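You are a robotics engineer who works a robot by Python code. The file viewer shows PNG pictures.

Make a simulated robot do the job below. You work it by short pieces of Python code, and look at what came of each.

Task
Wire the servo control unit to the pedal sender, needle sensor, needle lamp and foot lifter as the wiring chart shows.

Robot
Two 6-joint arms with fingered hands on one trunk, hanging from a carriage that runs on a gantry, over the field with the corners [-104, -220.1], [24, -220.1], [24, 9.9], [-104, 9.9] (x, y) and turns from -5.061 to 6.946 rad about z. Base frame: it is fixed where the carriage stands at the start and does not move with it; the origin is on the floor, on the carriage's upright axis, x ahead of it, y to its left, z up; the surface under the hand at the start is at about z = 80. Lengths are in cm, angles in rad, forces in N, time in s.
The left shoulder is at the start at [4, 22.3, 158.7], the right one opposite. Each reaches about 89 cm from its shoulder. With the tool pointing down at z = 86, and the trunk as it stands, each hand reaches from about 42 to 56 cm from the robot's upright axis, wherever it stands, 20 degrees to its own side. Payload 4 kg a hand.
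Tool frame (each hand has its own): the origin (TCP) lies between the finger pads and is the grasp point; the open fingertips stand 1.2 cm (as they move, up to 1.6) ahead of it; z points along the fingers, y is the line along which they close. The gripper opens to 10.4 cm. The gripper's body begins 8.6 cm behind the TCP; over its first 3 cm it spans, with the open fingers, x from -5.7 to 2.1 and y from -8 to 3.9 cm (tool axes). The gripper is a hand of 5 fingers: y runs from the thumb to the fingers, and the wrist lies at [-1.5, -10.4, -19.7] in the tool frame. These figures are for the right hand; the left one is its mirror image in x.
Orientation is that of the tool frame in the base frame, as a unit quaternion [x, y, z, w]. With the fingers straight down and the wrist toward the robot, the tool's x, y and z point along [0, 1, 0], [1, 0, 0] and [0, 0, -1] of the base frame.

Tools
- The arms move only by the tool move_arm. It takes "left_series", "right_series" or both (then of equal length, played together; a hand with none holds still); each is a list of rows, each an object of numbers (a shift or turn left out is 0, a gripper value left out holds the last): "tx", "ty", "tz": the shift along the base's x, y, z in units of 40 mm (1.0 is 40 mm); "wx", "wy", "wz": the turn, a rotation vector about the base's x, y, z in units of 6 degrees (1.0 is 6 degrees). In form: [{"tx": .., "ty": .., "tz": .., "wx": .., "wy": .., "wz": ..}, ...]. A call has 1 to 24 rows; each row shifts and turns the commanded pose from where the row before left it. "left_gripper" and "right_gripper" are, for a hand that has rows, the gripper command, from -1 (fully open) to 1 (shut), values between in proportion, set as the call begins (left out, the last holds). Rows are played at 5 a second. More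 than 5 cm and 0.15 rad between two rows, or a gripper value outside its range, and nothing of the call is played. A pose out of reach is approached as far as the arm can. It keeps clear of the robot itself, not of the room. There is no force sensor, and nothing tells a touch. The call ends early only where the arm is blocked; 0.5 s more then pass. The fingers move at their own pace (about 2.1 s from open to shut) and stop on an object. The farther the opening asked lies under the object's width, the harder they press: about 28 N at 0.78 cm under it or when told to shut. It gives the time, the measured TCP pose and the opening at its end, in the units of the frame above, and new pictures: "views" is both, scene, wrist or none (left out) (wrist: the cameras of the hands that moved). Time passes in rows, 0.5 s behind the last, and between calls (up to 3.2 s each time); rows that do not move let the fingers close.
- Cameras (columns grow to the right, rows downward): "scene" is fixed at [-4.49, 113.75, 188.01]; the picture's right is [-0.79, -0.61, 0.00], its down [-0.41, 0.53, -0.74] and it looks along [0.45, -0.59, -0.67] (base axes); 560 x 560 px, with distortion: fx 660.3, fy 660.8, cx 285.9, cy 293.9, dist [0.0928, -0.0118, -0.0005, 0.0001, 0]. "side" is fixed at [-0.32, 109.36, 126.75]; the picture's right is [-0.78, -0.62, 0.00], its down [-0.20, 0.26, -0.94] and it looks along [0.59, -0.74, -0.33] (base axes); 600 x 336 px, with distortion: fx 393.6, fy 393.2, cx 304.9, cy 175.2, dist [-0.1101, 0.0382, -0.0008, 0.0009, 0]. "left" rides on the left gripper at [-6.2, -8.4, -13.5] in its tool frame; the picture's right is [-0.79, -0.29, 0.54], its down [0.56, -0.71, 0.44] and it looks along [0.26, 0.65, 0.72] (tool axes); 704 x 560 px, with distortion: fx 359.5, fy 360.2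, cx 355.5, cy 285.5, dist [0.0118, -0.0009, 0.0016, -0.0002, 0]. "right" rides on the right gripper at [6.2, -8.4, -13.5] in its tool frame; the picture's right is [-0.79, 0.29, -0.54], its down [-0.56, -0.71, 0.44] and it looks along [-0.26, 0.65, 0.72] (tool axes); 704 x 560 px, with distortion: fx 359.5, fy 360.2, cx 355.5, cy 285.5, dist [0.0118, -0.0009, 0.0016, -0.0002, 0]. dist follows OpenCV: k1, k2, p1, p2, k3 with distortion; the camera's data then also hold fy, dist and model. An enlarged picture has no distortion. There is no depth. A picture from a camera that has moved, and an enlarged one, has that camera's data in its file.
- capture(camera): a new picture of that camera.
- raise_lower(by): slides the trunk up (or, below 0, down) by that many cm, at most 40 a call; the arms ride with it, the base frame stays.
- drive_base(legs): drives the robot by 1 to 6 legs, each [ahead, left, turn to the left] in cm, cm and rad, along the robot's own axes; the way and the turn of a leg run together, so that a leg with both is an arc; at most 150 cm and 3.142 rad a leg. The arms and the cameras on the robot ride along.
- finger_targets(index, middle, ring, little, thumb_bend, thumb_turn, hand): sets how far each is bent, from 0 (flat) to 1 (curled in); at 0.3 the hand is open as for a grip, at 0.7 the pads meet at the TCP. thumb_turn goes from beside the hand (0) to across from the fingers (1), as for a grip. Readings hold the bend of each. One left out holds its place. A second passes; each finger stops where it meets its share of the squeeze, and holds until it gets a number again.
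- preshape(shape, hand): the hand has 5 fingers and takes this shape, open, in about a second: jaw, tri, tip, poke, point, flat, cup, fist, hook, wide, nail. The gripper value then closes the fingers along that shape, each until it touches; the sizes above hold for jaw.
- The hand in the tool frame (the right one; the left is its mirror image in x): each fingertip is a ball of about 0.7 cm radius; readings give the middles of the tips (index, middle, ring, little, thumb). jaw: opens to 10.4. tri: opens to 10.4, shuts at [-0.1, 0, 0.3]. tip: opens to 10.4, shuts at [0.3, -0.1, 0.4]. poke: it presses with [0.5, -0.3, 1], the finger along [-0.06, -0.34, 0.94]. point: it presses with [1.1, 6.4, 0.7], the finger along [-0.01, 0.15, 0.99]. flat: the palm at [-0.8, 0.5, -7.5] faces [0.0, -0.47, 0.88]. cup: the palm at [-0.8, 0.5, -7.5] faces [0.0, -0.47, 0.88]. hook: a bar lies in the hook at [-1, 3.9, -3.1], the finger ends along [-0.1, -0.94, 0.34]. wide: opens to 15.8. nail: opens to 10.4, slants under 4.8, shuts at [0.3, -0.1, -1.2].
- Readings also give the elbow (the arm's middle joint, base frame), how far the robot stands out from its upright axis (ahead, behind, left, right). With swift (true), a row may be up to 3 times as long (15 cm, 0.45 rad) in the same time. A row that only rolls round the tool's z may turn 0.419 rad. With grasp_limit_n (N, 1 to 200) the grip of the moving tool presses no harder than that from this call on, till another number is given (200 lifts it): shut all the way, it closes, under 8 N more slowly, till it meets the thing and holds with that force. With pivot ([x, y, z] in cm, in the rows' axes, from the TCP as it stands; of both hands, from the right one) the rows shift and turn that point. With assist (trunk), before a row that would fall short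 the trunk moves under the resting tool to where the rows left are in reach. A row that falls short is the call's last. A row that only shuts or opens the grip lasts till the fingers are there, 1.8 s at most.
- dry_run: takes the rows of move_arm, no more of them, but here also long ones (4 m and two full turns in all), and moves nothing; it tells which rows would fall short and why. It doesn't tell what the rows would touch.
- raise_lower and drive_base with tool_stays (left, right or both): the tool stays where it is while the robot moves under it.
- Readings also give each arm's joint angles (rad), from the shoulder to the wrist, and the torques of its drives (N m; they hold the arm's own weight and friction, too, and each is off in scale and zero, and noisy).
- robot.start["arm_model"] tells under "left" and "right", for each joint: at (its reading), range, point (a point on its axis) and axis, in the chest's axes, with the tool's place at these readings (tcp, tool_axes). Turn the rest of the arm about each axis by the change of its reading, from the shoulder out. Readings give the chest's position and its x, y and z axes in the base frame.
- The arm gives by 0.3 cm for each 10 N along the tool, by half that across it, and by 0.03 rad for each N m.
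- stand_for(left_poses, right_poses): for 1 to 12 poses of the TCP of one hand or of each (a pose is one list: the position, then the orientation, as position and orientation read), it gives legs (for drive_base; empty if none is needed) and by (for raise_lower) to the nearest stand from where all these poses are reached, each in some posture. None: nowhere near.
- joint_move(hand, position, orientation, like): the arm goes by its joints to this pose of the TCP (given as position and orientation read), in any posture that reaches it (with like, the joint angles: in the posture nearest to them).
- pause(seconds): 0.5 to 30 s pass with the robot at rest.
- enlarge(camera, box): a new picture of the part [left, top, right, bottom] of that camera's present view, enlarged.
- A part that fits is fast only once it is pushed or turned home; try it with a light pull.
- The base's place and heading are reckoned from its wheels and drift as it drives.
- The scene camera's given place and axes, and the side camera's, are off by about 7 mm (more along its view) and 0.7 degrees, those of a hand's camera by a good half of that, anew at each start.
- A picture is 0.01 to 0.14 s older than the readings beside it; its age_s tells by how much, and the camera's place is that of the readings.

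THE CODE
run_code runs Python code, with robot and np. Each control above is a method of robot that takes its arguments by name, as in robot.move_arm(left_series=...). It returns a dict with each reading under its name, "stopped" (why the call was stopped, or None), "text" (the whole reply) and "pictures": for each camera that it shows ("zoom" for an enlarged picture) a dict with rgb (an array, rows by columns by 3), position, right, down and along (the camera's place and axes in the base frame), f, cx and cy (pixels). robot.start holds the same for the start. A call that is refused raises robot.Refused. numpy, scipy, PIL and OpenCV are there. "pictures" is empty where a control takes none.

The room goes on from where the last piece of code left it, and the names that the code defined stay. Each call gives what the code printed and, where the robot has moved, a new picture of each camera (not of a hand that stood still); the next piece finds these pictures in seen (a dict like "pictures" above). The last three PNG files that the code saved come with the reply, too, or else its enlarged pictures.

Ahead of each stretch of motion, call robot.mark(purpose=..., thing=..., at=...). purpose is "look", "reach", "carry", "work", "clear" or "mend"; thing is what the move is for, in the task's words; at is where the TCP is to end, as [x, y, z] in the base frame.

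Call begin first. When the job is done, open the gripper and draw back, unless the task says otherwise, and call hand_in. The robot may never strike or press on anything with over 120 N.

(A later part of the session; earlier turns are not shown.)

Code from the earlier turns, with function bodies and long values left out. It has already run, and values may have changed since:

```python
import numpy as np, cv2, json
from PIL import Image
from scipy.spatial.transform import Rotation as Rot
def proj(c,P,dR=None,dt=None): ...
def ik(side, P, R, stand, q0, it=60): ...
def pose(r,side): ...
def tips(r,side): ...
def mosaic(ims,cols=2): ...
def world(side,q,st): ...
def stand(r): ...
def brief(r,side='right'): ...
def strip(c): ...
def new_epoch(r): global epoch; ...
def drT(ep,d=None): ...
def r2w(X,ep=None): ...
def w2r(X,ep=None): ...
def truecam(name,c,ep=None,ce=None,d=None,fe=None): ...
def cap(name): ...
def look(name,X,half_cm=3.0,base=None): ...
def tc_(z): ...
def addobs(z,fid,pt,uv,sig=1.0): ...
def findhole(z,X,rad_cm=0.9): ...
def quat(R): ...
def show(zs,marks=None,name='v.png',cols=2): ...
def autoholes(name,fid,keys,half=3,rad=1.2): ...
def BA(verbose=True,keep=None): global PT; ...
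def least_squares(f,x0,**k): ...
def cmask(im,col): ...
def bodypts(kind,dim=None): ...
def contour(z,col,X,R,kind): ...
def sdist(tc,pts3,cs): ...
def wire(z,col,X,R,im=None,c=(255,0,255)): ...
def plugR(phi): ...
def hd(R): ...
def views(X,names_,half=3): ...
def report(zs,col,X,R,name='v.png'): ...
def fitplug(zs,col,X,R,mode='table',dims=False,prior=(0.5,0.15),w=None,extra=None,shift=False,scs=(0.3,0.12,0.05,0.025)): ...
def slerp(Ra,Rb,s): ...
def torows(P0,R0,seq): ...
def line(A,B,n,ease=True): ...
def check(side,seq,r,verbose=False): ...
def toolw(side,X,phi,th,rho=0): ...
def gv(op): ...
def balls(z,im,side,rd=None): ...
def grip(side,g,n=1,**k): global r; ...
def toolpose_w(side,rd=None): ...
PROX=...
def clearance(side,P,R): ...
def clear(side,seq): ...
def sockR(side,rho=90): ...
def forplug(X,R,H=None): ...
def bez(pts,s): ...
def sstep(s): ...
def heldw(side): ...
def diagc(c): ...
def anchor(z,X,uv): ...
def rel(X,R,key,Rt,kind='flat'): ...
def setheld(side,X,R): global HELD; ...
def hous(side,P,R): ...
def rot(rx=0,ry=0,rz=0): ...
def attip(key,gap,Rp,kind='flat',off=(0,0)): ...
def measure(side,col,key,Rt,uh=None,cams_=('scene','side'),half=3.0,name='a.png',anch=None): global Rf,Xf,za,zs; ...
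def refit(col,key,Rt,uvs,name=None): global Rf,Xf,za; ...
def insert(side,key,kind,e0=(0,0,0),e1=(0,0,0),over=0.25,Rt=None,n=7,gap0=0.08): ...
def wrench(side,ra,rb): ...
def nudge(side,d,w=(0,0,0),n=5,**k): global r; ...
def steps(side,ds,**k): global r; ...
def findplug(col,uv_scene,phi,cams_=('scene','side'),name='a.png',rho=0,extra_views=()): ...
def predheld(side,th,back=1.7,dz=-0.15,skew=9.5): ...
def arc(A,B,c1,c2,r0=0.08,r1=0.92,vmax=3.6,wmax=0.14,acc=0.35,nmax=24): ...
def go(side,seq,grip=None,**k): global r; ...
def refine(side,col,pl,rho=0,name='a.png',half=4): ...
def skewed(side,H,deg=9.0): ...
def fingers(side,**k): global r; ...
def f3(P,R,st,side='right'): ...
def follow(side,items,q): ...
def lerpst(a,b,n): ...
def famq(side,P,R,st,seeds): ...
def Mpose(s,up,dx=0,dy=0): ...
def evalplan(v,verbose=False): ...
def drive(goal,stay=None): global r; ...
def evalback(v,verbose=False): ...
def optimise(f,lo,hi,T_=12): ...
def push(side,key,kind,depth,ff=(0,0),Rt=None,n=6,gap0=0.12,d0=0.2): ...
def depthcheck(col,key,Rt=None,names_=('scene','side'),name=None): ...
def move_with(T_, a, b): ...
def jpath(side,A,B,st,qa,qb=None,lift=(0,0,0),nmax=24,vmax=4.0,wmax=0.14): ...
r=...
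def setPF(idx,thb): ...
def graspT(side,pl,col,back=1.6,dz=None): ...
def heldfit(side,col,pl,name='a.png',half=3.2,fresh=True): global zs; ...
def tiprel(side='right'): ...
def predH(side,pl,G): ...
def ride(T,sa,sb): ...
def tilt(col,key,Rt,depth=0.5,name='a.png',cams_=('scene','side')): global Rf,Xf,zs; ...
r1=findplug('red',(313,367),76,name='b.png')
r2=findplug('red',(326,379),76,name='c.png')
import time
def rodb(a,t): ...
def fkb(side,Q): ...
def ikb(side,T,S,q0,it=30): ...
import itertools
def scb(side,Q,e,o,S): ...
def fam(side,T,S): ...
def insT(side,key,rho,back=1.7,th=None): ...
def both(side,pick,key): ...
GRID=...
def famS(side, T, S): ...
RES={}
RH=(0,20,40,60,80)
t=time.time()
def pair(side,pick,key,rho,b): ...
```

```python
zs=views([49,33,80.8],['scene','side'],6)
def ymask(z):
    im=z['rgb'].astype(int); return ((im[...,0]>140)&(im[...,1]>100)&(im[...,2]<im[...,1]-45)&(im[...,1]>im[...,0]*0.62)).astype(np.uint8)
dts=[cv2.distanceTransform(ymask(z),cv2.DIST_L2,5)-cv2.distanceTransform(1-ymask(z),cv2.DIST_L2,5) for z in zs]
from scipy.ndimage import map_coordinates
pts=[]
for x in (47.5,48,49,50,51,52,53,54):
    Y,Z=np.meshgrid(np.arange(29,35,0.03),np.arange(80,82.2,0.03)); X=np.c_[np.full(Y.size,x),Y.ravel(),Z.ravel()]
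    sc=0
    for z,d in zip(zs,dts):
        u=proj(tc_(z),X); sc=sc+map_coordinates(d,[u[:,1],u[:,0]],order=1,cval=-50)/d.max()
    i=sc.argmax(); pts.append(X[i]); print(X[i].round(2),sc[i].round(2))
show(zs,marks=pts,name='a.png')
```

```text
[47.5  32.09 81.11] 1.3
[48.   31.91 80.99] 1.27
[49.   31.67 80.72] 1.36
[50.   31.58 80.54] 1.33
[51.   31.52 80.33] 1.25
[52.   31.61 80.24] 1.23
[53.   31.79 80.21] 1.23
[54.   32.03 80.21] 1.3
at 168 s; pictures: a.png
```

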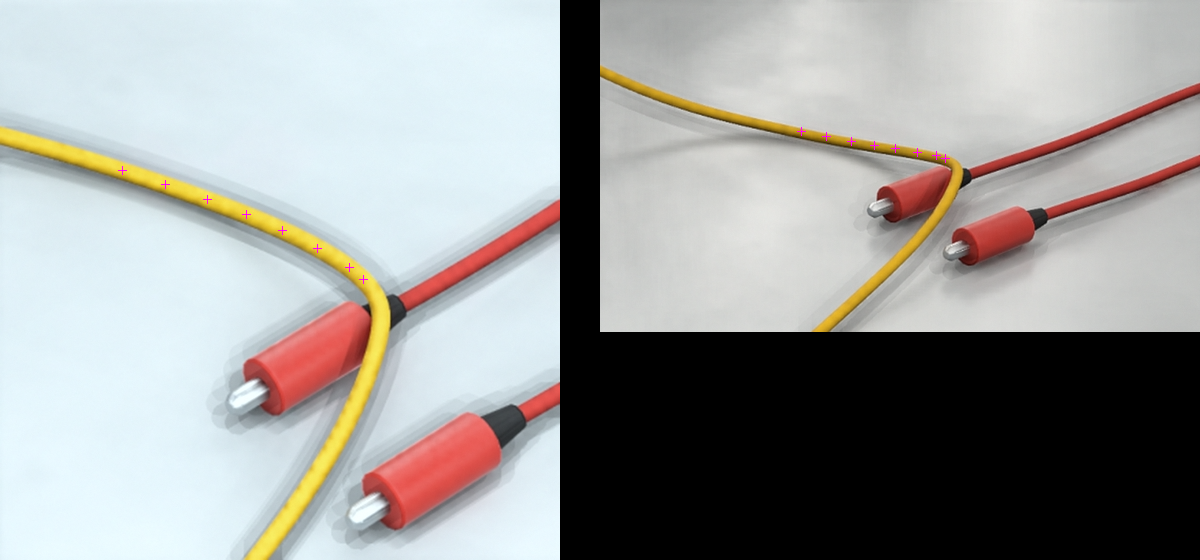

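```python
S=np.array(list(itertools.product(np.arange(-24,-5,2.),np.arange(-3,9.1,2),np.arange(1.15,1.75,0.05),[108,112.5,116])),float); print(len(S))
def f3b(T,S,side='right'):
    bs=np.full(len(S),-1.); bq=np.zeros((len(S),7))
    for q0 in ([-.3,1.5,0,1.9,-2.4,1.3,-.5],[.3,1.2,0,0.9,-2.0,1.2,-.3]):
        Q,e,o=ikb(side,T,S,q0,22); s=scb(side,Q,e,o,S); s[(Q[:,5]<0)|(Q[:,4]>-0.5)]=-1; k=s>bs; bs[k]=s[k]; bq[k]=Q[k]
    return bs,bq
Yp=np.array([49.0,31.7,80.72])
sr1,qr1=f3b(graspT('right',r1,'red',1.7,0.1),S); sr2,qr2=f3b(graspT('right',r2,'red',1.7,0.1),S)
sC={rho:f3b(insT('right','C',rho),S) for rho in (50,65,80)}; sCb={rho:f3b(insT('right','C',rho,back=6.5),S) for rho in (50,65,80)}
for phi,th in ((115,30),(130,30),(145,30),(130,10),(150,10),(-10,30),(20,30)):
    sy,qy=f3b(toolw('right',Yp,phi,th),S)
    for rho in sC:
        s=np.minimum.reduce([sr1,sr2,sC[rho][0],sCb[rho][0],sy]); i=s.argmax(); print(phi,th,rho,s[i].round(2),S[i].round(2),np.delete(qy[i],2).round(1),np.delete(qr1[i],2).round(1),np.delete(sC[rho][1][i],2).round(1))
```

```text
2730
115 30 50 -1.0 [-24.    -3.     1.15 108.  ] [ 0.5  0.9  1.4 -2.4  1.2 -2.1] [0. 0. 0. 0. 0. 0.] [0. 0. 0. 0. 0. 0.]
115 30 65 -1.0 [-24.    -3.     1.15 108.  ] [ 0.5  0.9  1.4 -2.4  1.2 -2.1] [0. 0. 0. 0. 0. 0.] [0. 0. 0. 0. 0. 0.]
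115 30 80 -1.0 [-24.    -3.     1.15 108.  ] [ 0.5  0.9  1.4 -2.4  1.2 -2.1] [0. 0. 0. 0. 0. 0.] [0. 0. 0. 0. 0. 0.]
130 30 50 -1.0 [-24.    -3.     1.15 108.  ] [ 0.5  0.9  1.2 -2.2  1.1 -2.5] [0. 0. 0. 0. 0. 0.] [0. 0. 0. 0. 0. 0.]
130 30 65 -1.0 [-24.    -3.     1.15 108.  ] [ 0.5  0.9  1.2 -2.2  1.1 -2.5] [0. 0. 0. 0. 0. 0.] [0. 0. 0. 0. 0. 0.]
130 30 80 -1.0 [-24.    -3.     1.15 108.  ] [ 0.5  0.9  1.2 -2.2  1.1 -2.5] [0. 0. 0. 0. 0. 0.] [0. 0. 0. 0. 0. 0.]
145 30 50 -1.0 [-24.    -3.     1.15 108.  ] [ 0.6  0.9  1.  -2.   1.2 -3. ] [0. 0. 0. 0. 0. 0.] [0. 0. 0. 0. 0. 0.]
145 30 65 -0.35 [-22.     9.     1.15 108.  ] [-0.2  1.5  1.3 -1.2  0.7 -3. ] [ 0.3  1.   1.8 -2.7  1.7 -1.2] [ 1.3  1.   0.1 -2.5  1.2 -0.8]
145 30 80 -0.24 [-22.    7.    1.2 112.5] [-0.2  1.3  1.3 -1.3  0.7 -3. ] [ 0.2  1.   1.8 -2.8  1.6 -1.1] [ 1.   1.   0.1 -1.9  1.1 -1. ]
130 10 50 -0.1 [-20.     7.     1.25 116.  ] [-0.4  1.6  1.6 -2.2  0.7 -1.8] [ 0.   1.1  1.8 -2.8  1.5 -1. ] [ 1.1  1.   0.3 -2.6  1.3 -0.7]
130 10 65 0.01 [-20.     7.     1.25 116.  ] [-0.4  1.6  1.6 -2.2  0.7 -1.8] [ 0.   1.1  1.8 -2.8  1.5 -1. ] [ 0.8  1.   0.4 -2.1  1.2 -0.7]
130 10 80 0.01 [-20.     7.     1.25 116.  ] [-0.4  1.6  1.6 -2.2  0.7 -1.8] [ 0.   1.1  1.8 -2.8  1.5 -1. ] [ 0.5  1.1  0.4 -1.6  1.  -0.8]
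150 10 50 -1.0 [-24.    -3.     1.15 108.  ] [ 0.6  0.9  1.2 -2.3  1.2 -3. ] [0. 0. 0. 0. 0. 0.] [0. 0. 0. 0. 0. 0.]
150 10 65 -0.35 [-22.     9.     1.15 108.  ] [-0.4  1.7  1.5 -1.5  0.5 -2.7] [ 0.3  1.   1.8 -2.7  1.7 -1.2] [ 1.3  1.   0.1 -2.5  1.2 -0.8]
150 10 80 -0.24 [-22.    7.    1.2 112.5] [-0.2  1.4  1.4 -1.8  0.7 -2.7] [ 0.2  1.   1.8 -2.8  1.6 -1.1] [ 1.   1.   0.1 -1.9  1.1 -1. ]
-10 30 50 -1.0 [-24.    -3.     1.15 108.  ] [0. 0. 0. 0. 0. 0.] [0. 0. 0. 0. 0. 0.] [0. 0. 0. 0. 0. 0.]
-10 30 65 -1.0 [-24.    -3.     1.15 108.  ] [0. 0. 0. 0. 0. 0.] [0. 0. 0. 0. 0. 0.] [0. 0. 0. 0. 0. 0.]
-10 30 80 -1.0 [-24.    -3.     1.15 108.  ] [0. 0. 0. 0. 0. 0.] [0. 0. 0. 0. 0. 0.] [0. 0. 0. 0. 0. 0.]
20 30 50 -1.0 [-24.    -3.     1.15 108.  ] [0. 0. 0. 0. 0. 0.] [0. 0. 0. 0. 0. 0.] [0. 0. 0. 0. 0. 0.]
20 30 65 -1.0 [-24.    -3.     1.15 108.  ] [0. 0. 0. 0. 0. 0.] [0. 0. 0. 0. 0. 0.] [0. 0. 0. 0. 0. 0.]
20 30 80 -1.0 [-24.    -3.     1.15 108.  ] [0. 0. 0. 0. 0. 0.] [0. 0. 0. 0. 0. 0.] [0. 0. 0. 0. 0. 0.]
at 168 s; pictures: none, as the robot has not moved
```

```python
S=np.array(list(itertools.product(np.arange(-26,1,2.),np.arange(-7,9.1,2),np.arange(0.85,1.55,0.05),[124,128,132,136,140])),float); print(len(S))
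def b1(side,T,S,q0s):
    bs=np.full(len(S),-1.); bq=np.zeros((len(S),7))
    for q0 in q0s:
        Q,e,o=ikb(side,T,S,q0,20); s=scb(side,Q,e,o,S); s[(Q[:,5]>0)]=-1; k=s>bs; bs[k]=s[k]; bq[k]=Q[k]
    return bs,bq
qp=[[0,.2,0,1.4,-.5,-1.1,2.1]]; qi=[[0.2,.9,0,.8,1.2,-.9,2.5]]
sr1,qr1=b1('right',graspT('right',r1,'red',1.7,0.1),S,qp); sr2,qr2=b1('right',graspT('right',r2,'red',1.7,0.1),S,qp)
sy,qy=b1('right',toolw('right',Yp,150,30),S,[[0,.2,0,1.4,-.5,-1.1,1]])
sC={rho:b1('right',insT('right','C',rho),S,qi) for rho in (60,75,90)}; sL={rho:b1('right',insT('right','lifter',rho),S,qi) for rho in (20,40,60,75)}
for a in sC:
    s=np.minimum.reduce([sr1,sy,sC[a][0]]); i=s.argmax(); print('C only',a,s[i].round(2),S[i].round(2),np.delete(qy[i],2).round(1),np.delete(qr1[i],2).round(1),np.delete(sC[a][1][i],2).round(1))
    for b in sL:
        s=np.minimum.reduce([sr1,sr2,sy,sC[a][0],sL[b][0]]); i=s.argmax(); print(a,b,s[i].round(2),S[i].round(2),np.delete(qy[i],2).round(1),np.delete(qr1[i],2).round(1),np.delete(sC[a][1][i],2).round(1),np.delete(sL[b][1][i],2).round(1))
for b in sL:
    s=np.minimum.reduce([sr2,sL[b][0]]); i=s.argmax(); print('L only',b,s[i].round(2),S[i].round(2),np.delete(qr2[i],2).round(1),np.delete(sL[b][1][i],2).round(1))
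```

```text
8820
C only 60 0.26 [-16.    9.    1.2 132. ] [-0.2  0.9  1.5  1.2 -0.6  0.4] [-0.   0.3  1.5 -0.4 -1.2  2.1] [ 0.6  0.7  0.6  0.8 -1.   2.7]
60 20 0.22 [-12.     9.     0.95 132.  ] [ 0.2  0.4  1.4  0.8 -1.   0.2] [ 0.1 -0.1  1.4 -0.7 -1.1  1.9] [ 0.8  0.4  0.6  0.4 -1.   2.7] [ 0.   0.9  1.1  0.5 -1.4  2.8]
60 40 0.26 [-16.    9.    1.2 132. ] [-0.2  0.9  1.5  1.2 -0.6  0.4] [-0.   0.3  1.5 -0.4 -1.2  2.1] [ 0.6  0.7  0.6  0.8 -1.   2.7] [-0.8  1.4  0.9  1.9 -0.6  2.5]
60 60 0.24 [ -8.   9.   1. 140.] [ 0.1  0.4  1.3  0.8 -0.8  0.1] [ 0.1 -0.1  1.2 -0.8 -0.9  2.1] [ 0.7  0.4  0.6  0.5 -0.9  2.8] [-0.3  1.1  0.9  1.8 -0.7  2.3]
60 75 0.22 [-12.   7.   1. 132.] [ 0.1  0.5  1.4  0.8 -1.   0.3] [ 0.1 -0.   1.4 -0.6 -1.1  1.9] [ 0.8  0.4  0.6  0.5 -1.   2.8] [-0.2  1.2  0.7  2.2 -0.9  1.9]
C only 75 0.38 [-10.     9.     1.15 140.  ] [-0.1  0.6  1.4  1.  -0.7  0.2] [-0.   0.1  1.3 -0.6 -1.   2.2] [ 0.4  0.6  0.7  1.1 -0.7  2.6]
75 20 0.23 [-12.     7.     0.95 132.  ] [ 0.2  0.4  1.4  0.8 -1.   0.2] [ 0.2 -0.1  1.3 -0.7 -1.1  1.9] [ 0.8  0.4  0.6  0.8 -0.9  2.6] [ 0.1  0.9  1.1  0.5 -1.4  2.8]
75 40 0.34 [-14.     9.     1.25 136.  ] [-0.2  0.8  1.4  1.2 -0.5  0.3] [-0.1  0.3  1.5 -0.4 -1.1  2.2] [ 0.3  0.8  0.7  1.3 -0.8  2.6] [-0.8  1.3  0.9  1.8 -0.6  2.5]
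75 60 0.37 [-12.    9.    1.1 136. ] [-0.   0.6  1.4  1.  -0.8  0.3] [ 0.   0.1  1.4 -0.6 -1.1  2.1] [ 0.5  0.6  0.7  1.  -0.8  2.6] [-0.4  1.2  0.8  2.1 -0.7  2.1]
75 75 0.31 [-10.    3.    1.1 136. ] [ 0.1  0.5  1.4  0.8 -0.8  0.3] [ 0.2 -0.   1.2 -0.7 -1.1  2.1] [ 0.6  0.5  0.7  0.9 -0.8  2.7] [-0.4  1.2  0.8  2.4 -0.8  1.9]
C only 90 0.51 [-10.     9.     1.15 136.  ] [-0.2  0.6  1.5  1.  -0.7  0.4] [-0.1  0.1  1.5 -0.6 -1.1  2.1] [ 0.3  0.7  0.9  1.6 -0.7  2.4]
90 20 0.23 [-12.     9.     0.95 132.  ] [ 0.2  0.4  1.4  0.8 -1.   0.2] [ 0.1 -0.1  1.4 -0.7 -1.1  1.9] [ 0.7  0.5  0.6  1.3 -0.8  2.3] [ 0.   0.9  1.1  0.5 -1.4  2.8]
90 40 0.25 [-14.    9.    1.1 132. ] [-0.   0.7  1.5  1.  -0.8  0.3] [ 0.   0.1  1.5 -0.5 -1.2  2. ] [ 0.5  0.7  0.6  1.5 -0.8  2.3] [-0.7  1.4  1.1  1.6 -0.7  2.7]
90 60 0.41 [ -8.    9.    1.2 140. ] [-0.2  0.6  1.5  1.  -0.6  0.4] [-0.1  0.1  1.4 -0.6 -1.   2.2] [ 0.2  0.7  0.8  1.7 -0.6  2.3] [-0.7  1.2  0.8  2.4 -0.6  1.9]
90 75 0.35 [-12.    5.    1.1 132. ] [ 0.1  0.6  1.5  0.9 -0.9  0.4] [ 0.1  0.1  1.4 -0.6 -1.2  2. ] [ 0.5  0.7  0.8  1.3 -0.8  2.5] [-0.5  1.2  0.7  2.5 -0.9  1.8]
L only 20 0.38 [-16.   9.   1. 132.] [ 0.1 -0.   1.4 -0.6 -1.1  1.9] [ 0.2  0.9  0.8  0.5 -1.3  2.6]
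L only 40 0.46 [-16.    5.    1.3 136. ] [-0.   0.2  1.4 -0.5 -1.2  2.2] [-0.7  1.2  0.8  1.7 -0.7  2.5]
L only 60 0.49 [-16.   -1.    1.2 132. ] [ 0.2  0.1  1.3 -0.6 -1.2  2.1] [-0.5  1.3  0.9  2.1 -0.7  2.3]
L only 75 0.41 [-14.   -7.    1.2 132. ] [ 0.4  0.   1.1 -0.7 -1.2  2.1] [-0.5  1.3  0.9  2.4 -0.7  2.1]
at 168 s; pictures: none, as the robot has not moved
```

```python
A=pose(r,'right'); A1=(A[0]+[-1.2,-3.2,-0.3],A[1]); A2=(A[0]+[-12,-9,4],A[1])
seq=[A,A,A]+line(A,A1,3,ease=False)+arc(A1,A2,(-1.5,-3,0.3),(3,1,-1),vmax=3.2)
check('right',seq,r); clear('right',seq[3:]); print(len(seq))
robot.mark(purpose='clear',thing='yellow plug in the pedal sender',at=[float(a) for a in A2[0]])
go('right',seq,grip=gv(3.6))
for c,k in (('yellow','pedal'),('blue','sensor'),('yellow','B'),('blue','A')): depthcheck(c,k)
```

```text
check: margin -0.32 max dq 0.18 lowest elbow/wrist 99.2 end q [-0.21  1.65  0.    1.67 -2.12  0.83  1.25]
table 2.36 part 2 row 2 | boxes 0.79 part 1 row 0 | end [ 6.66  2.   13.11  1.  ]
14
t 171.9 stop None pos [60.89, 71.34, 89.49] quat [0.721, -0.275, 0.101, -0.627] open 3.57 q [-0.262, 1.66, 0.0, 1.569, -2.051, 0.721, 1.166] base [7.15, 8.7, 1.776] chest [7.25, 8.87, 112.38]
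  err [ 2.44  1.37 -0.93] [ 0.29 -0.23  0.13] tips [0.72, 2.4, 0.44] [0.02, -2.53, 0.33]
yellow pedal front rel socket (fixed cameras) [-0.03  0.04  0.05]
blue sensor front rel socket (fixed cameras) [0.01 0.02 0.  ]
yellow B front rel socket (fixed cameras) [-0.04  0.01 -0.02]
blue A front rel socket (fixed cameras) [-0.02  0.02  0.01]
at 172 s; pictures: scene, right, side, 721_zoom.png, 723_zoom.png, 725_zoom.png
```

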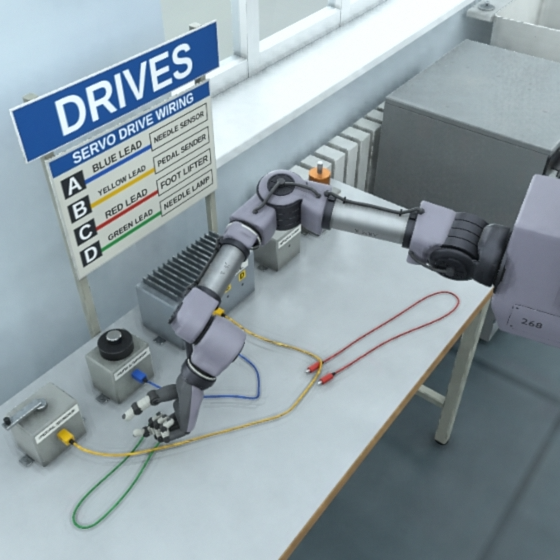

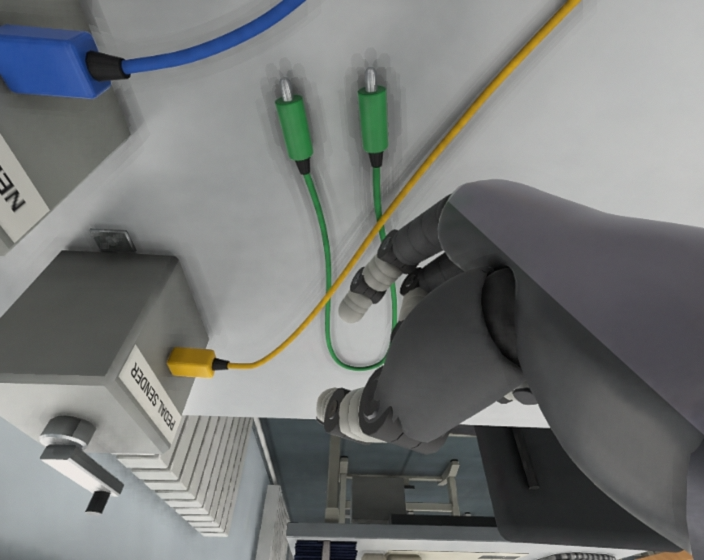

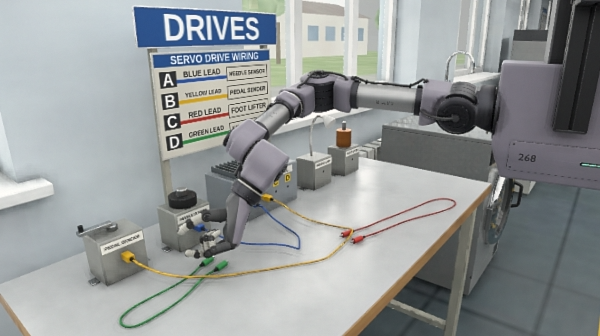

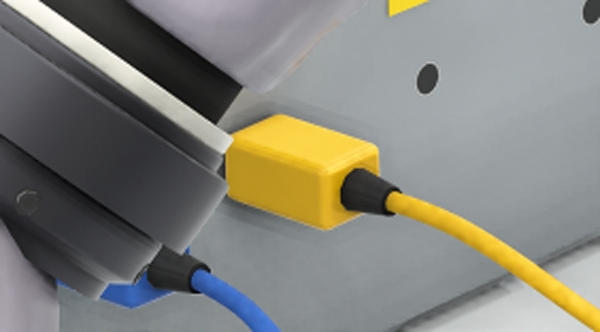

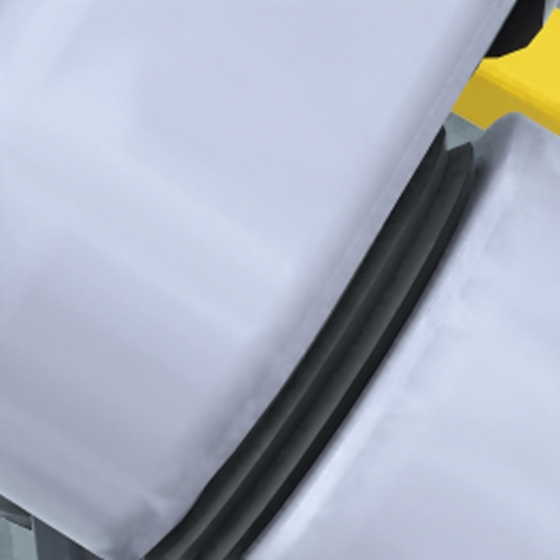

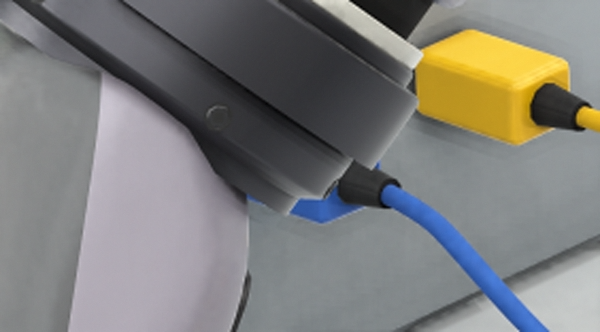

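```python
print(r['text'][:300])
st=stand(r); sta=(st[0],st[1],st[2],136); st2=(-11,9,1.13,136); T=ride(pose(r,'right'),st,sta)
for s in np.linspace(0,1,6):
    si=tuple(np.array(sta)+(np.array(st2)-np.array(sta))*s); Ti=ride(T,sta,si); X=Ti[0]+PROX[:,:3]@Ti[1].T
    o=world('right',np.array(r['right_joint angles']),si)[2]
    print(Ti[0].round(1),np.round(clearance('right',*Ti),1),'max x',(X[:,0]+PROX[:,3]).max().round(1),'elbow',o[3].round(0))
Hy=toolw('right',Yp+[0,0,9],150,30); qh,e=ik('right',*Hy,st2,[-.05,.6,0,1.4,1,-.8,.3]); print(Hy[0],qh,e)
qa=np.array(r['right_joint angles'])
for s in np.linspace(0,1,9):
    P,R,o=world('right',qa+(qh-qa)*s,st2); X=P+PROX[:,:3]@R.T; print(P.round(1),np.round(clearance('right',P,R),1),(X[:,0]+PROX[:,3]).max().round(1))
```

```text
t: 171.9
left_position: [-32.04, 30.99, 64.26]
left_orientation: [-0.103, 0.995, 0.0, 0.0]
left_opening: 10.38
left_shape: jaw
left_bend: [0.3, 0.3, 0.3, 0.3, 0.3, 0.98]
left_fingertips: [[-1.12, 5.76, 0.29], [1.02, 5.94, 0.35], [3.11, 5.9, -0.02], [5.49, 5.49, -1.82], [0.01, -5.9, 0.16]]
left_joint
[ 60.9  71.3 113.1] [29.3  2.  21.   7. ] max x 62.9 elbow [ 61.  28. 138.]
[ 64.8  63.9 113.1] [29.3  2.  18.2  0. ] max x 66.8 elbow [ 59.  21. 138.]
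[ 67.8  55.6 113.1] [29.3  2.  17.3  0. ] max x 69.7 elbow [ 57.  14. 138.]
[ 69.6  46.5 113.1] [29.3  2.  17.3  0. ] max x 71.4 elbow [ 53.   6. 138.]
[ 70.2  36.8 113.1] [29.3  2.  17.2  0. ] max x 71.9 elbow [ 49.  -1. 138.]
[ 69.4  26.6 113.1] [29.3  2.  14.3  7. ] max x 71.1 elbow [ 43.  -8. 138.]
[49.04 31.1  89.86] [-0.22  0.84  0.    1.75  0.95 -0.76  0.64] 0.0019200720114475303
[ 69.6  26.4 113.1] [29.3  2.  14.1  7. ] 71.3
[ 63.1  31.9 111.2] [28.5  7.  18.3 16. ] 64.8
[ 59.5  36.1 113. ] [30.9  0.  19.8 17. ] 61.1
[ 59.6  37.8 115.4] [33.7  1.  21.7 17. ] 60.8
[ 62.1  37.1 115.5] [33.6  1.  21.1 15. ] 62.9
[ 64.4  34.9 111.6] [29.8  1.  18.4 15. ] 66.9
[ 63.8  32.5 104.4] [22.8  1.  14.   1. ] 68.4
[58.7 31.1 96.1] [14.9  1.  10.5  8. ] 64.9
[49.  31.1 89.9] [ 8.9  0.  14.6 15. ] 57.5
at 172 s; pictures: none, as the robot has not moved
```

```python
robot.mark(purpose='reach',thing='yellow cord lying over the red plug',at=[float(a) for a in Hy[0]+[0,0,-9]])
r=robot.raise_lower(by=23.6); brief(r)
drive((-10.8,9.0,1.115))
st=stand(r); Hy=toolw('right',Yp+[0,0,7],150,30); qh,e=ik('right',*Hy,st,qh); print(st,qh,e)
```

```text
t 175.2 stop None pos [61.05, 71.41, 113.06] quat [0.722, -0.275, 0.102, -0.627] open 3.57 q [-0.265, 1.665, 0.0, 1.566, -2.044, 0.717, 1.164] base [7.15, 8.7, 1.776] chest [7.19, 8.96, 135.96]
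t 177.6 stop None pos [69.91, 26.76, 113.14] quat [0.598, -0.49, 0.294, -0.562] open 3.57 q [-0.264, 1.663, 0.0, 1.567, -2.046, 0.721, 1.164] base [-10.64, 9.24, 1.133] chest [-10.62, 8.95, 135.94]
(-10.62, 8.95, 1.133, 135.94) [-0.2   0.79  0.    1.71  0.93 -0.75  0.59] 0.0005923302672868421
at 178 s; pictures: scene, right, left, side
```

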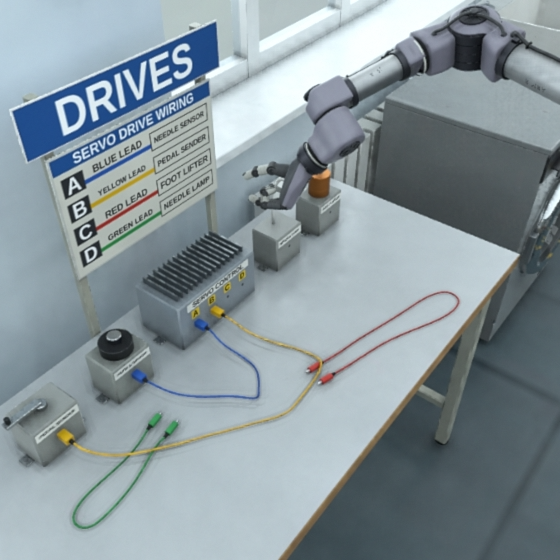

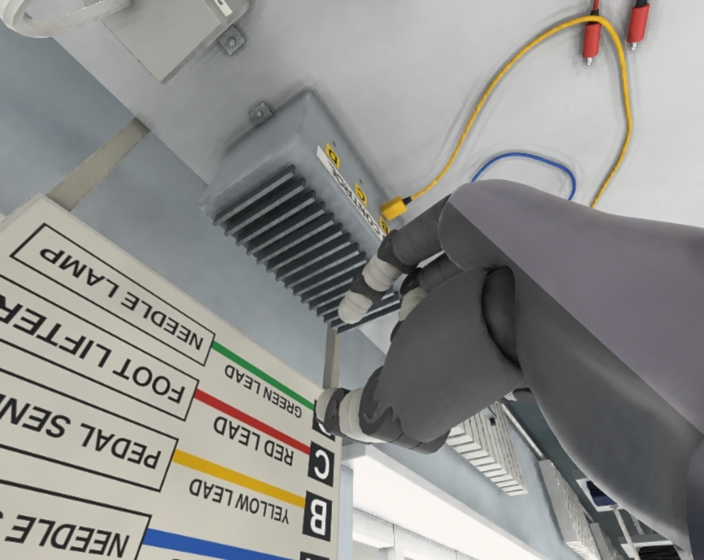

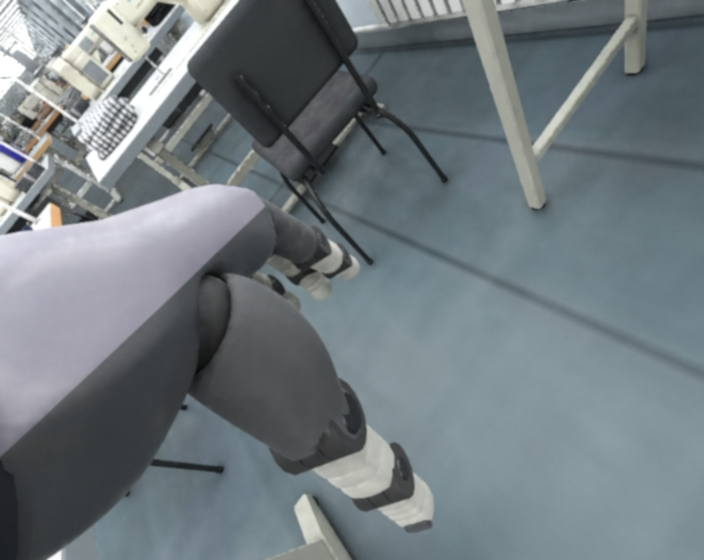

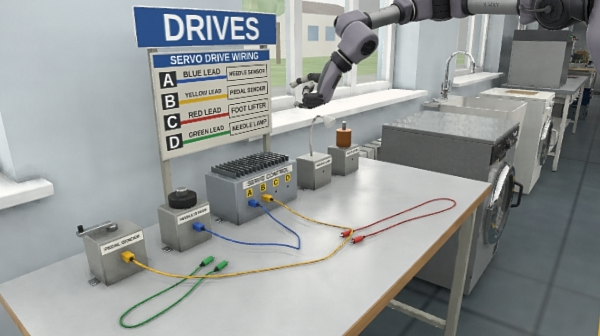

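```python
r=robot.joint_move(hand='right',position=[float(a) for a in Hy[0]],orientation=[float(a) for a in Rot.from_matrix(Hy[1]).as_quat()],like=[float(a) for a in qh]); brief(r)
zs=views(Yp+[-1,1,2],['right','scene','side'],6)
Image.fromarray(mosaic([balls(z,wire(z,'red',*r1),'right') for z in zs],2)).save('a.png')
print(r2w(tips(r,'right'))[[0,4]]-Yp)
```

```text
t 181.8 stop None pos [48.96, 31.11, 87.8] quat [0.39, 0.883, 0.058, -0.253] open 3.57 q [-0.208, 0.785, 0.0, 1.71, 0.932, -0.75, 0.59] base [-10.67, 9.25, 1.133] chest [-10.62, 9.0, 136.09]
[[ 1.11  1.66  6.83]
 [-2.   -2.23  7.04]]
at 182 s; pictures: scene, right, side, a.png
```

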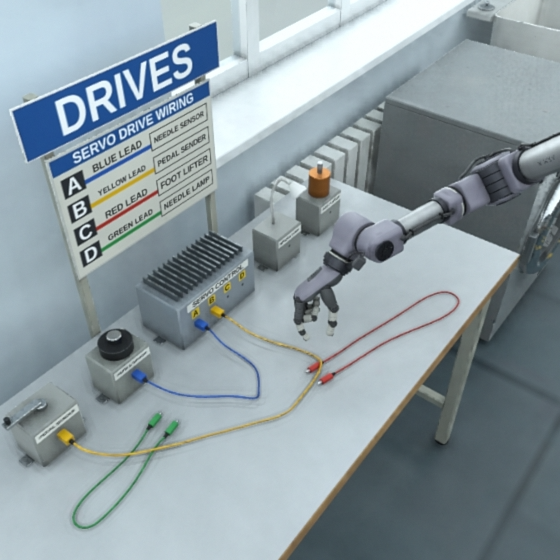

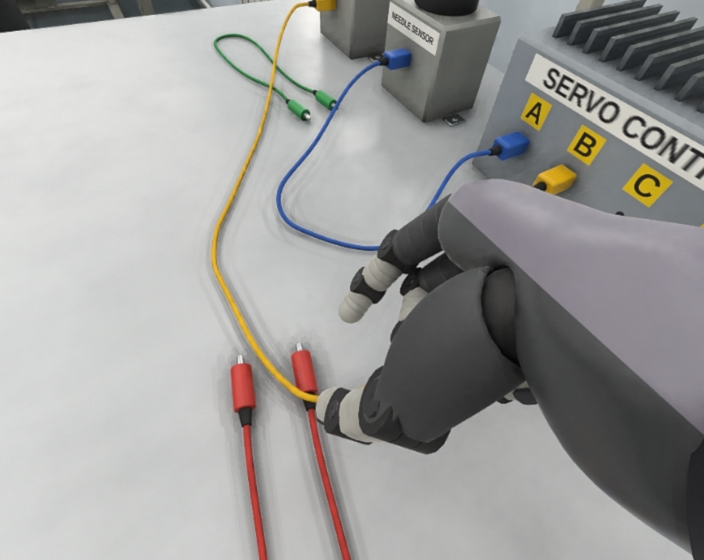

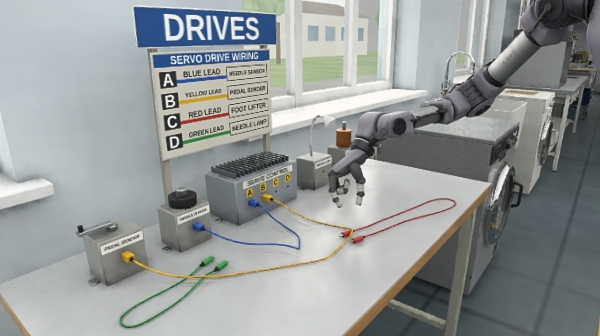

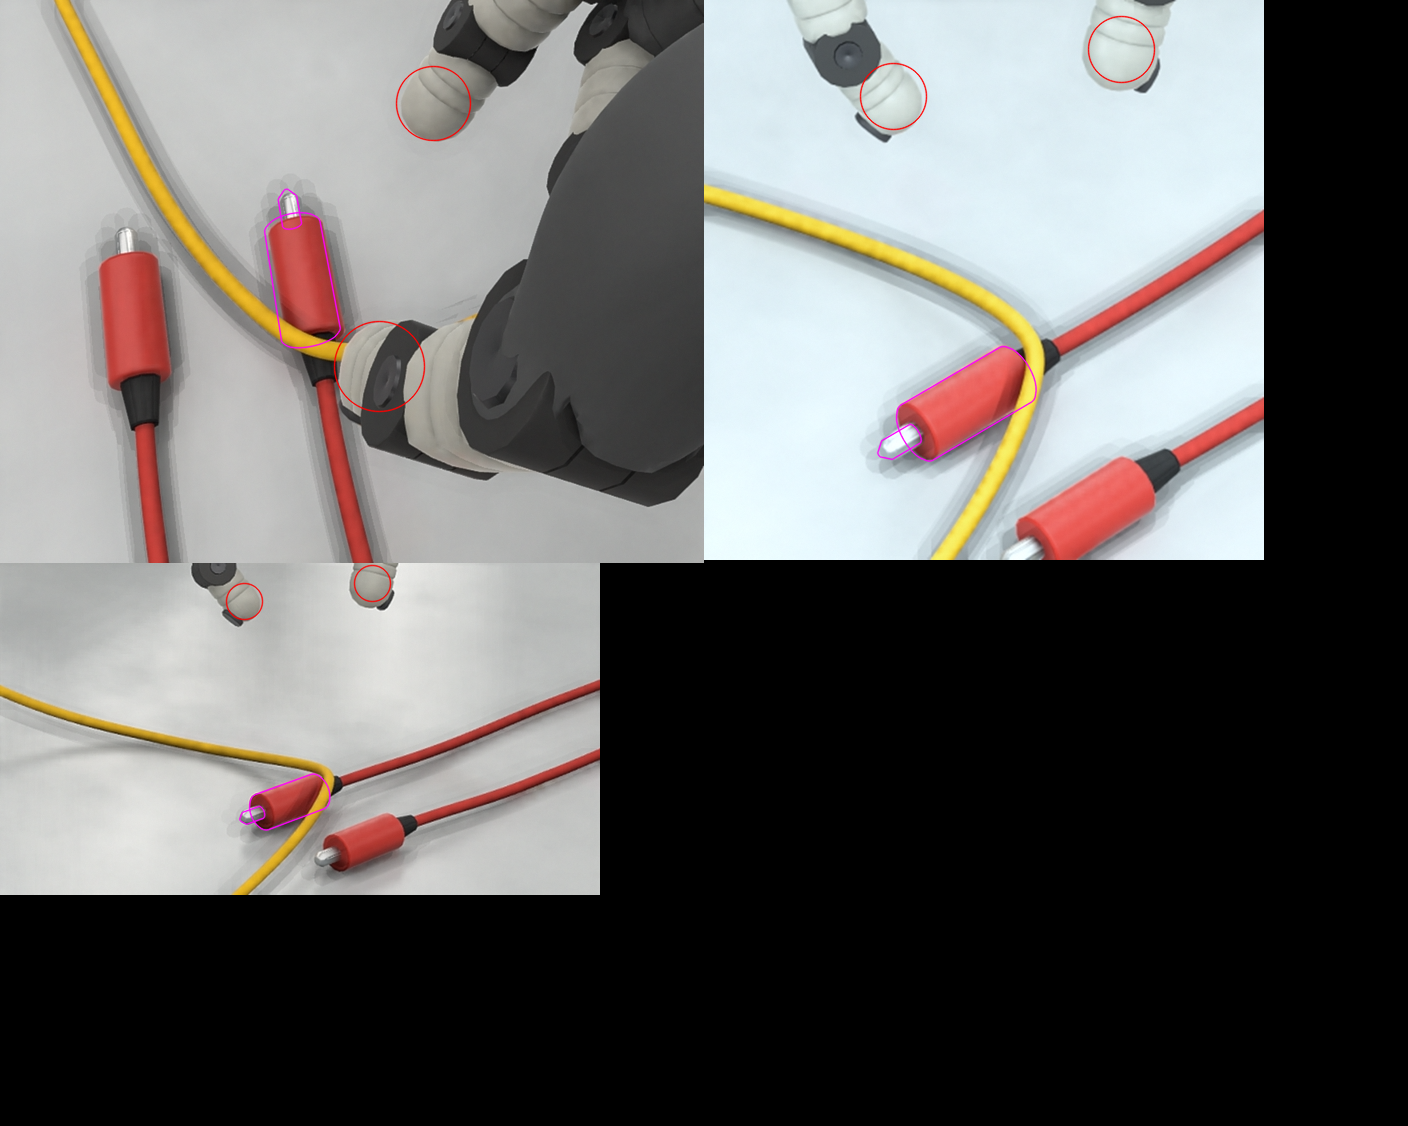

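```python
A=pose(r,'right'); B=(A[0]+[0.55,0.33,-6.88],A[1]); A1=(B[0]+[0,0,2.5],A[1])
seq=line(A,A1,3)+line(A1,B,3)
assert check('right',seq,r)>0.1; clear('right',seq)
go('right',seq,grip=gv(1.6))
zs=views(Yp+[-0.5,0.3,0.5],['right','scene','side'],3.5)
Image.fromarray(mosaic([balls(z,z['rgb'].copy(),'right') for z in zs],2)).save('a.png')
print(r2w(tips(r,'right'))[[0,4]]-Yp)
```

```text
check: margin 0.85 max dq 0.07 lowest elbow/wrist 98.3 end q [-0.09  0.63  0.    1.46  0.97 -0.72  0.33]
table -0.04 part 0 row 5 | boxes 13.79 part 15 row 2 | end [-0.04  0.   14.11 15.  ]
t 183.5 stop None pos [49.62, 31.57, 81.0] quat [0.39, 0.884, 0.059, -0.252] open 1.69 q [-0.089, 0.63, 0.0, 1.466, 0.969, -0.724, 0.332] base [-10.67, 9.25, 1.133] chest [-10.6, 9.0, 136.1]
  err [0.11 0.13 0.08] [ 0.05 -0.17  0.01] tips [0.67, 1.49, 0.36] [0.16, -1.57, 0.31]
[[ 1.17  1.43  0.16]
 [-0.72 -1.03  0.23]]
at 183 s; pictures: scene, right, side, a.png
```

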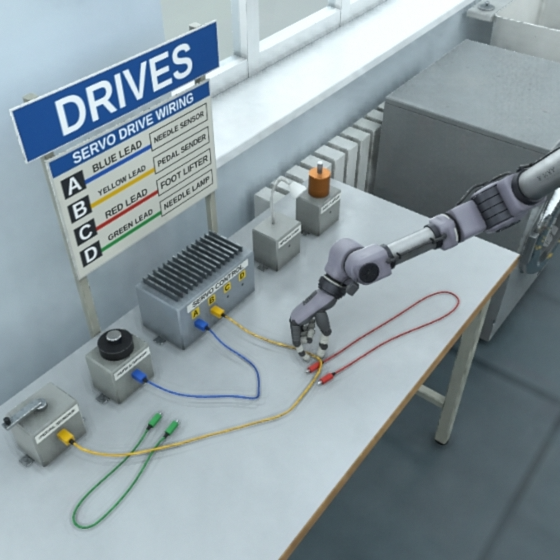

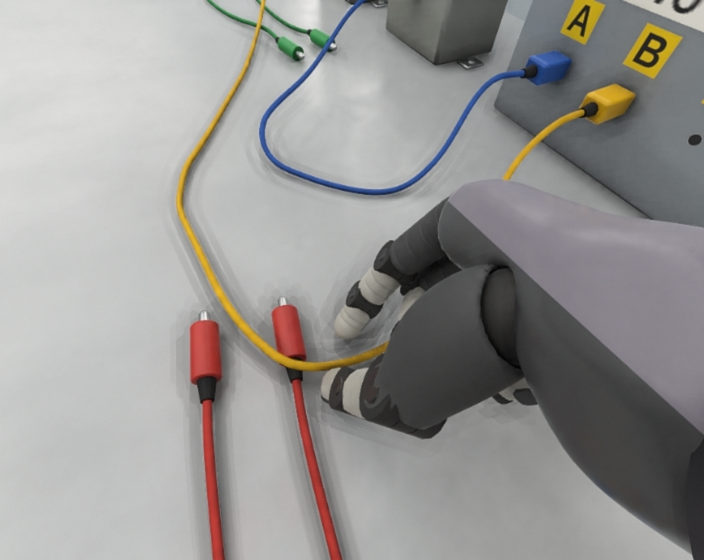

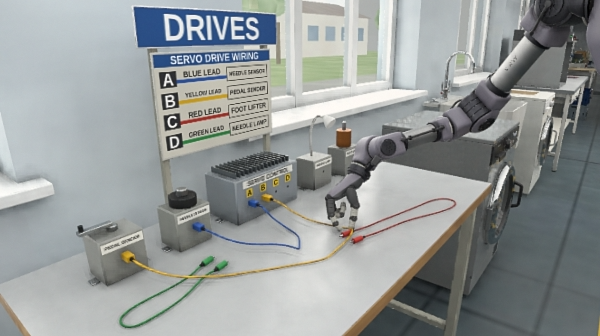

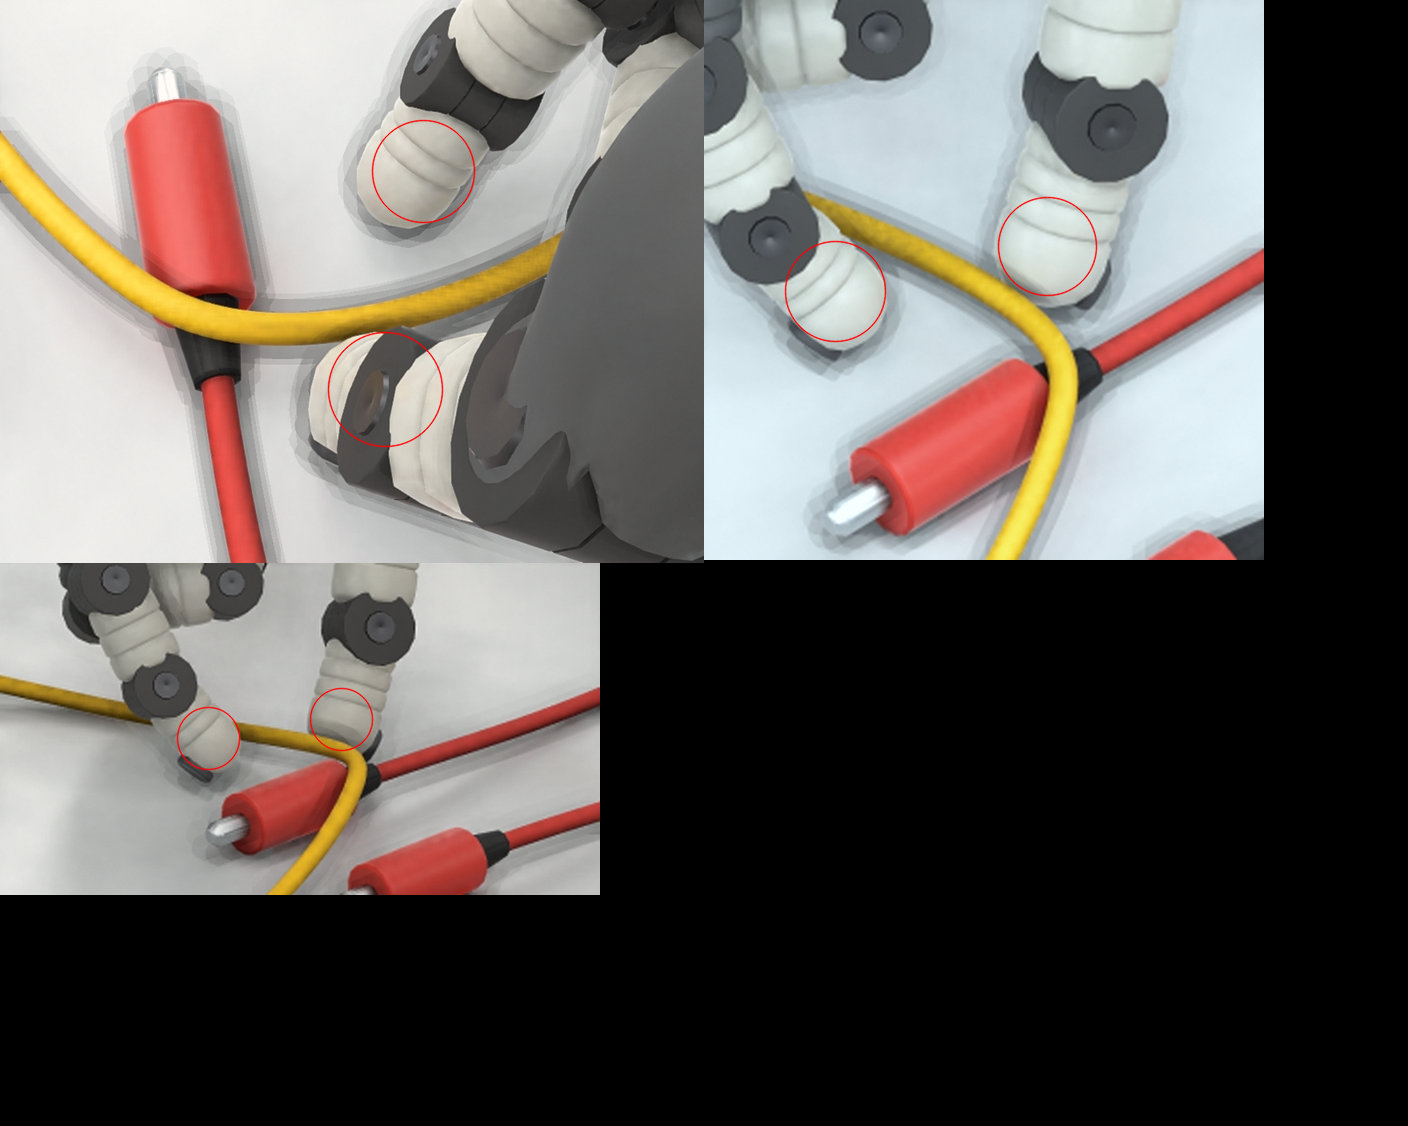

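```python
robot.mark(purpose='mend',thing='lift the yellow cord off the red plug',at=[52.5,40,82])
steps('right',[((-0.1,-0.1,-0.08),1),((0,0,0),4),((0,0.3,3.0),4)],right_gripper=1,grasp_limit_n=10)
zs=views(Yp+[-1,1,1.5],['right','scene','side'],6)
Image.fromarray(mosaic([z['rgb'].copy() for z in zs],2)).save('a.png')
```

```text
t 185.8 stop None pos [49.46, 31.84, 83.89] quat [0.389, 0.884, 0.058, -0.252] open 0.0 q [-0.12, 0.675, 0.0, 1.564, 0.939, -0.754, 0.436] base [-10.67, 9.25, 1.133] chest [-10.63, 9.0, 136.09]
  tips [0.63, 0.18, 0.33] [-0.06, -0.6, 0.36]
at 186 s; pictures: scene, right, side, a.png
```

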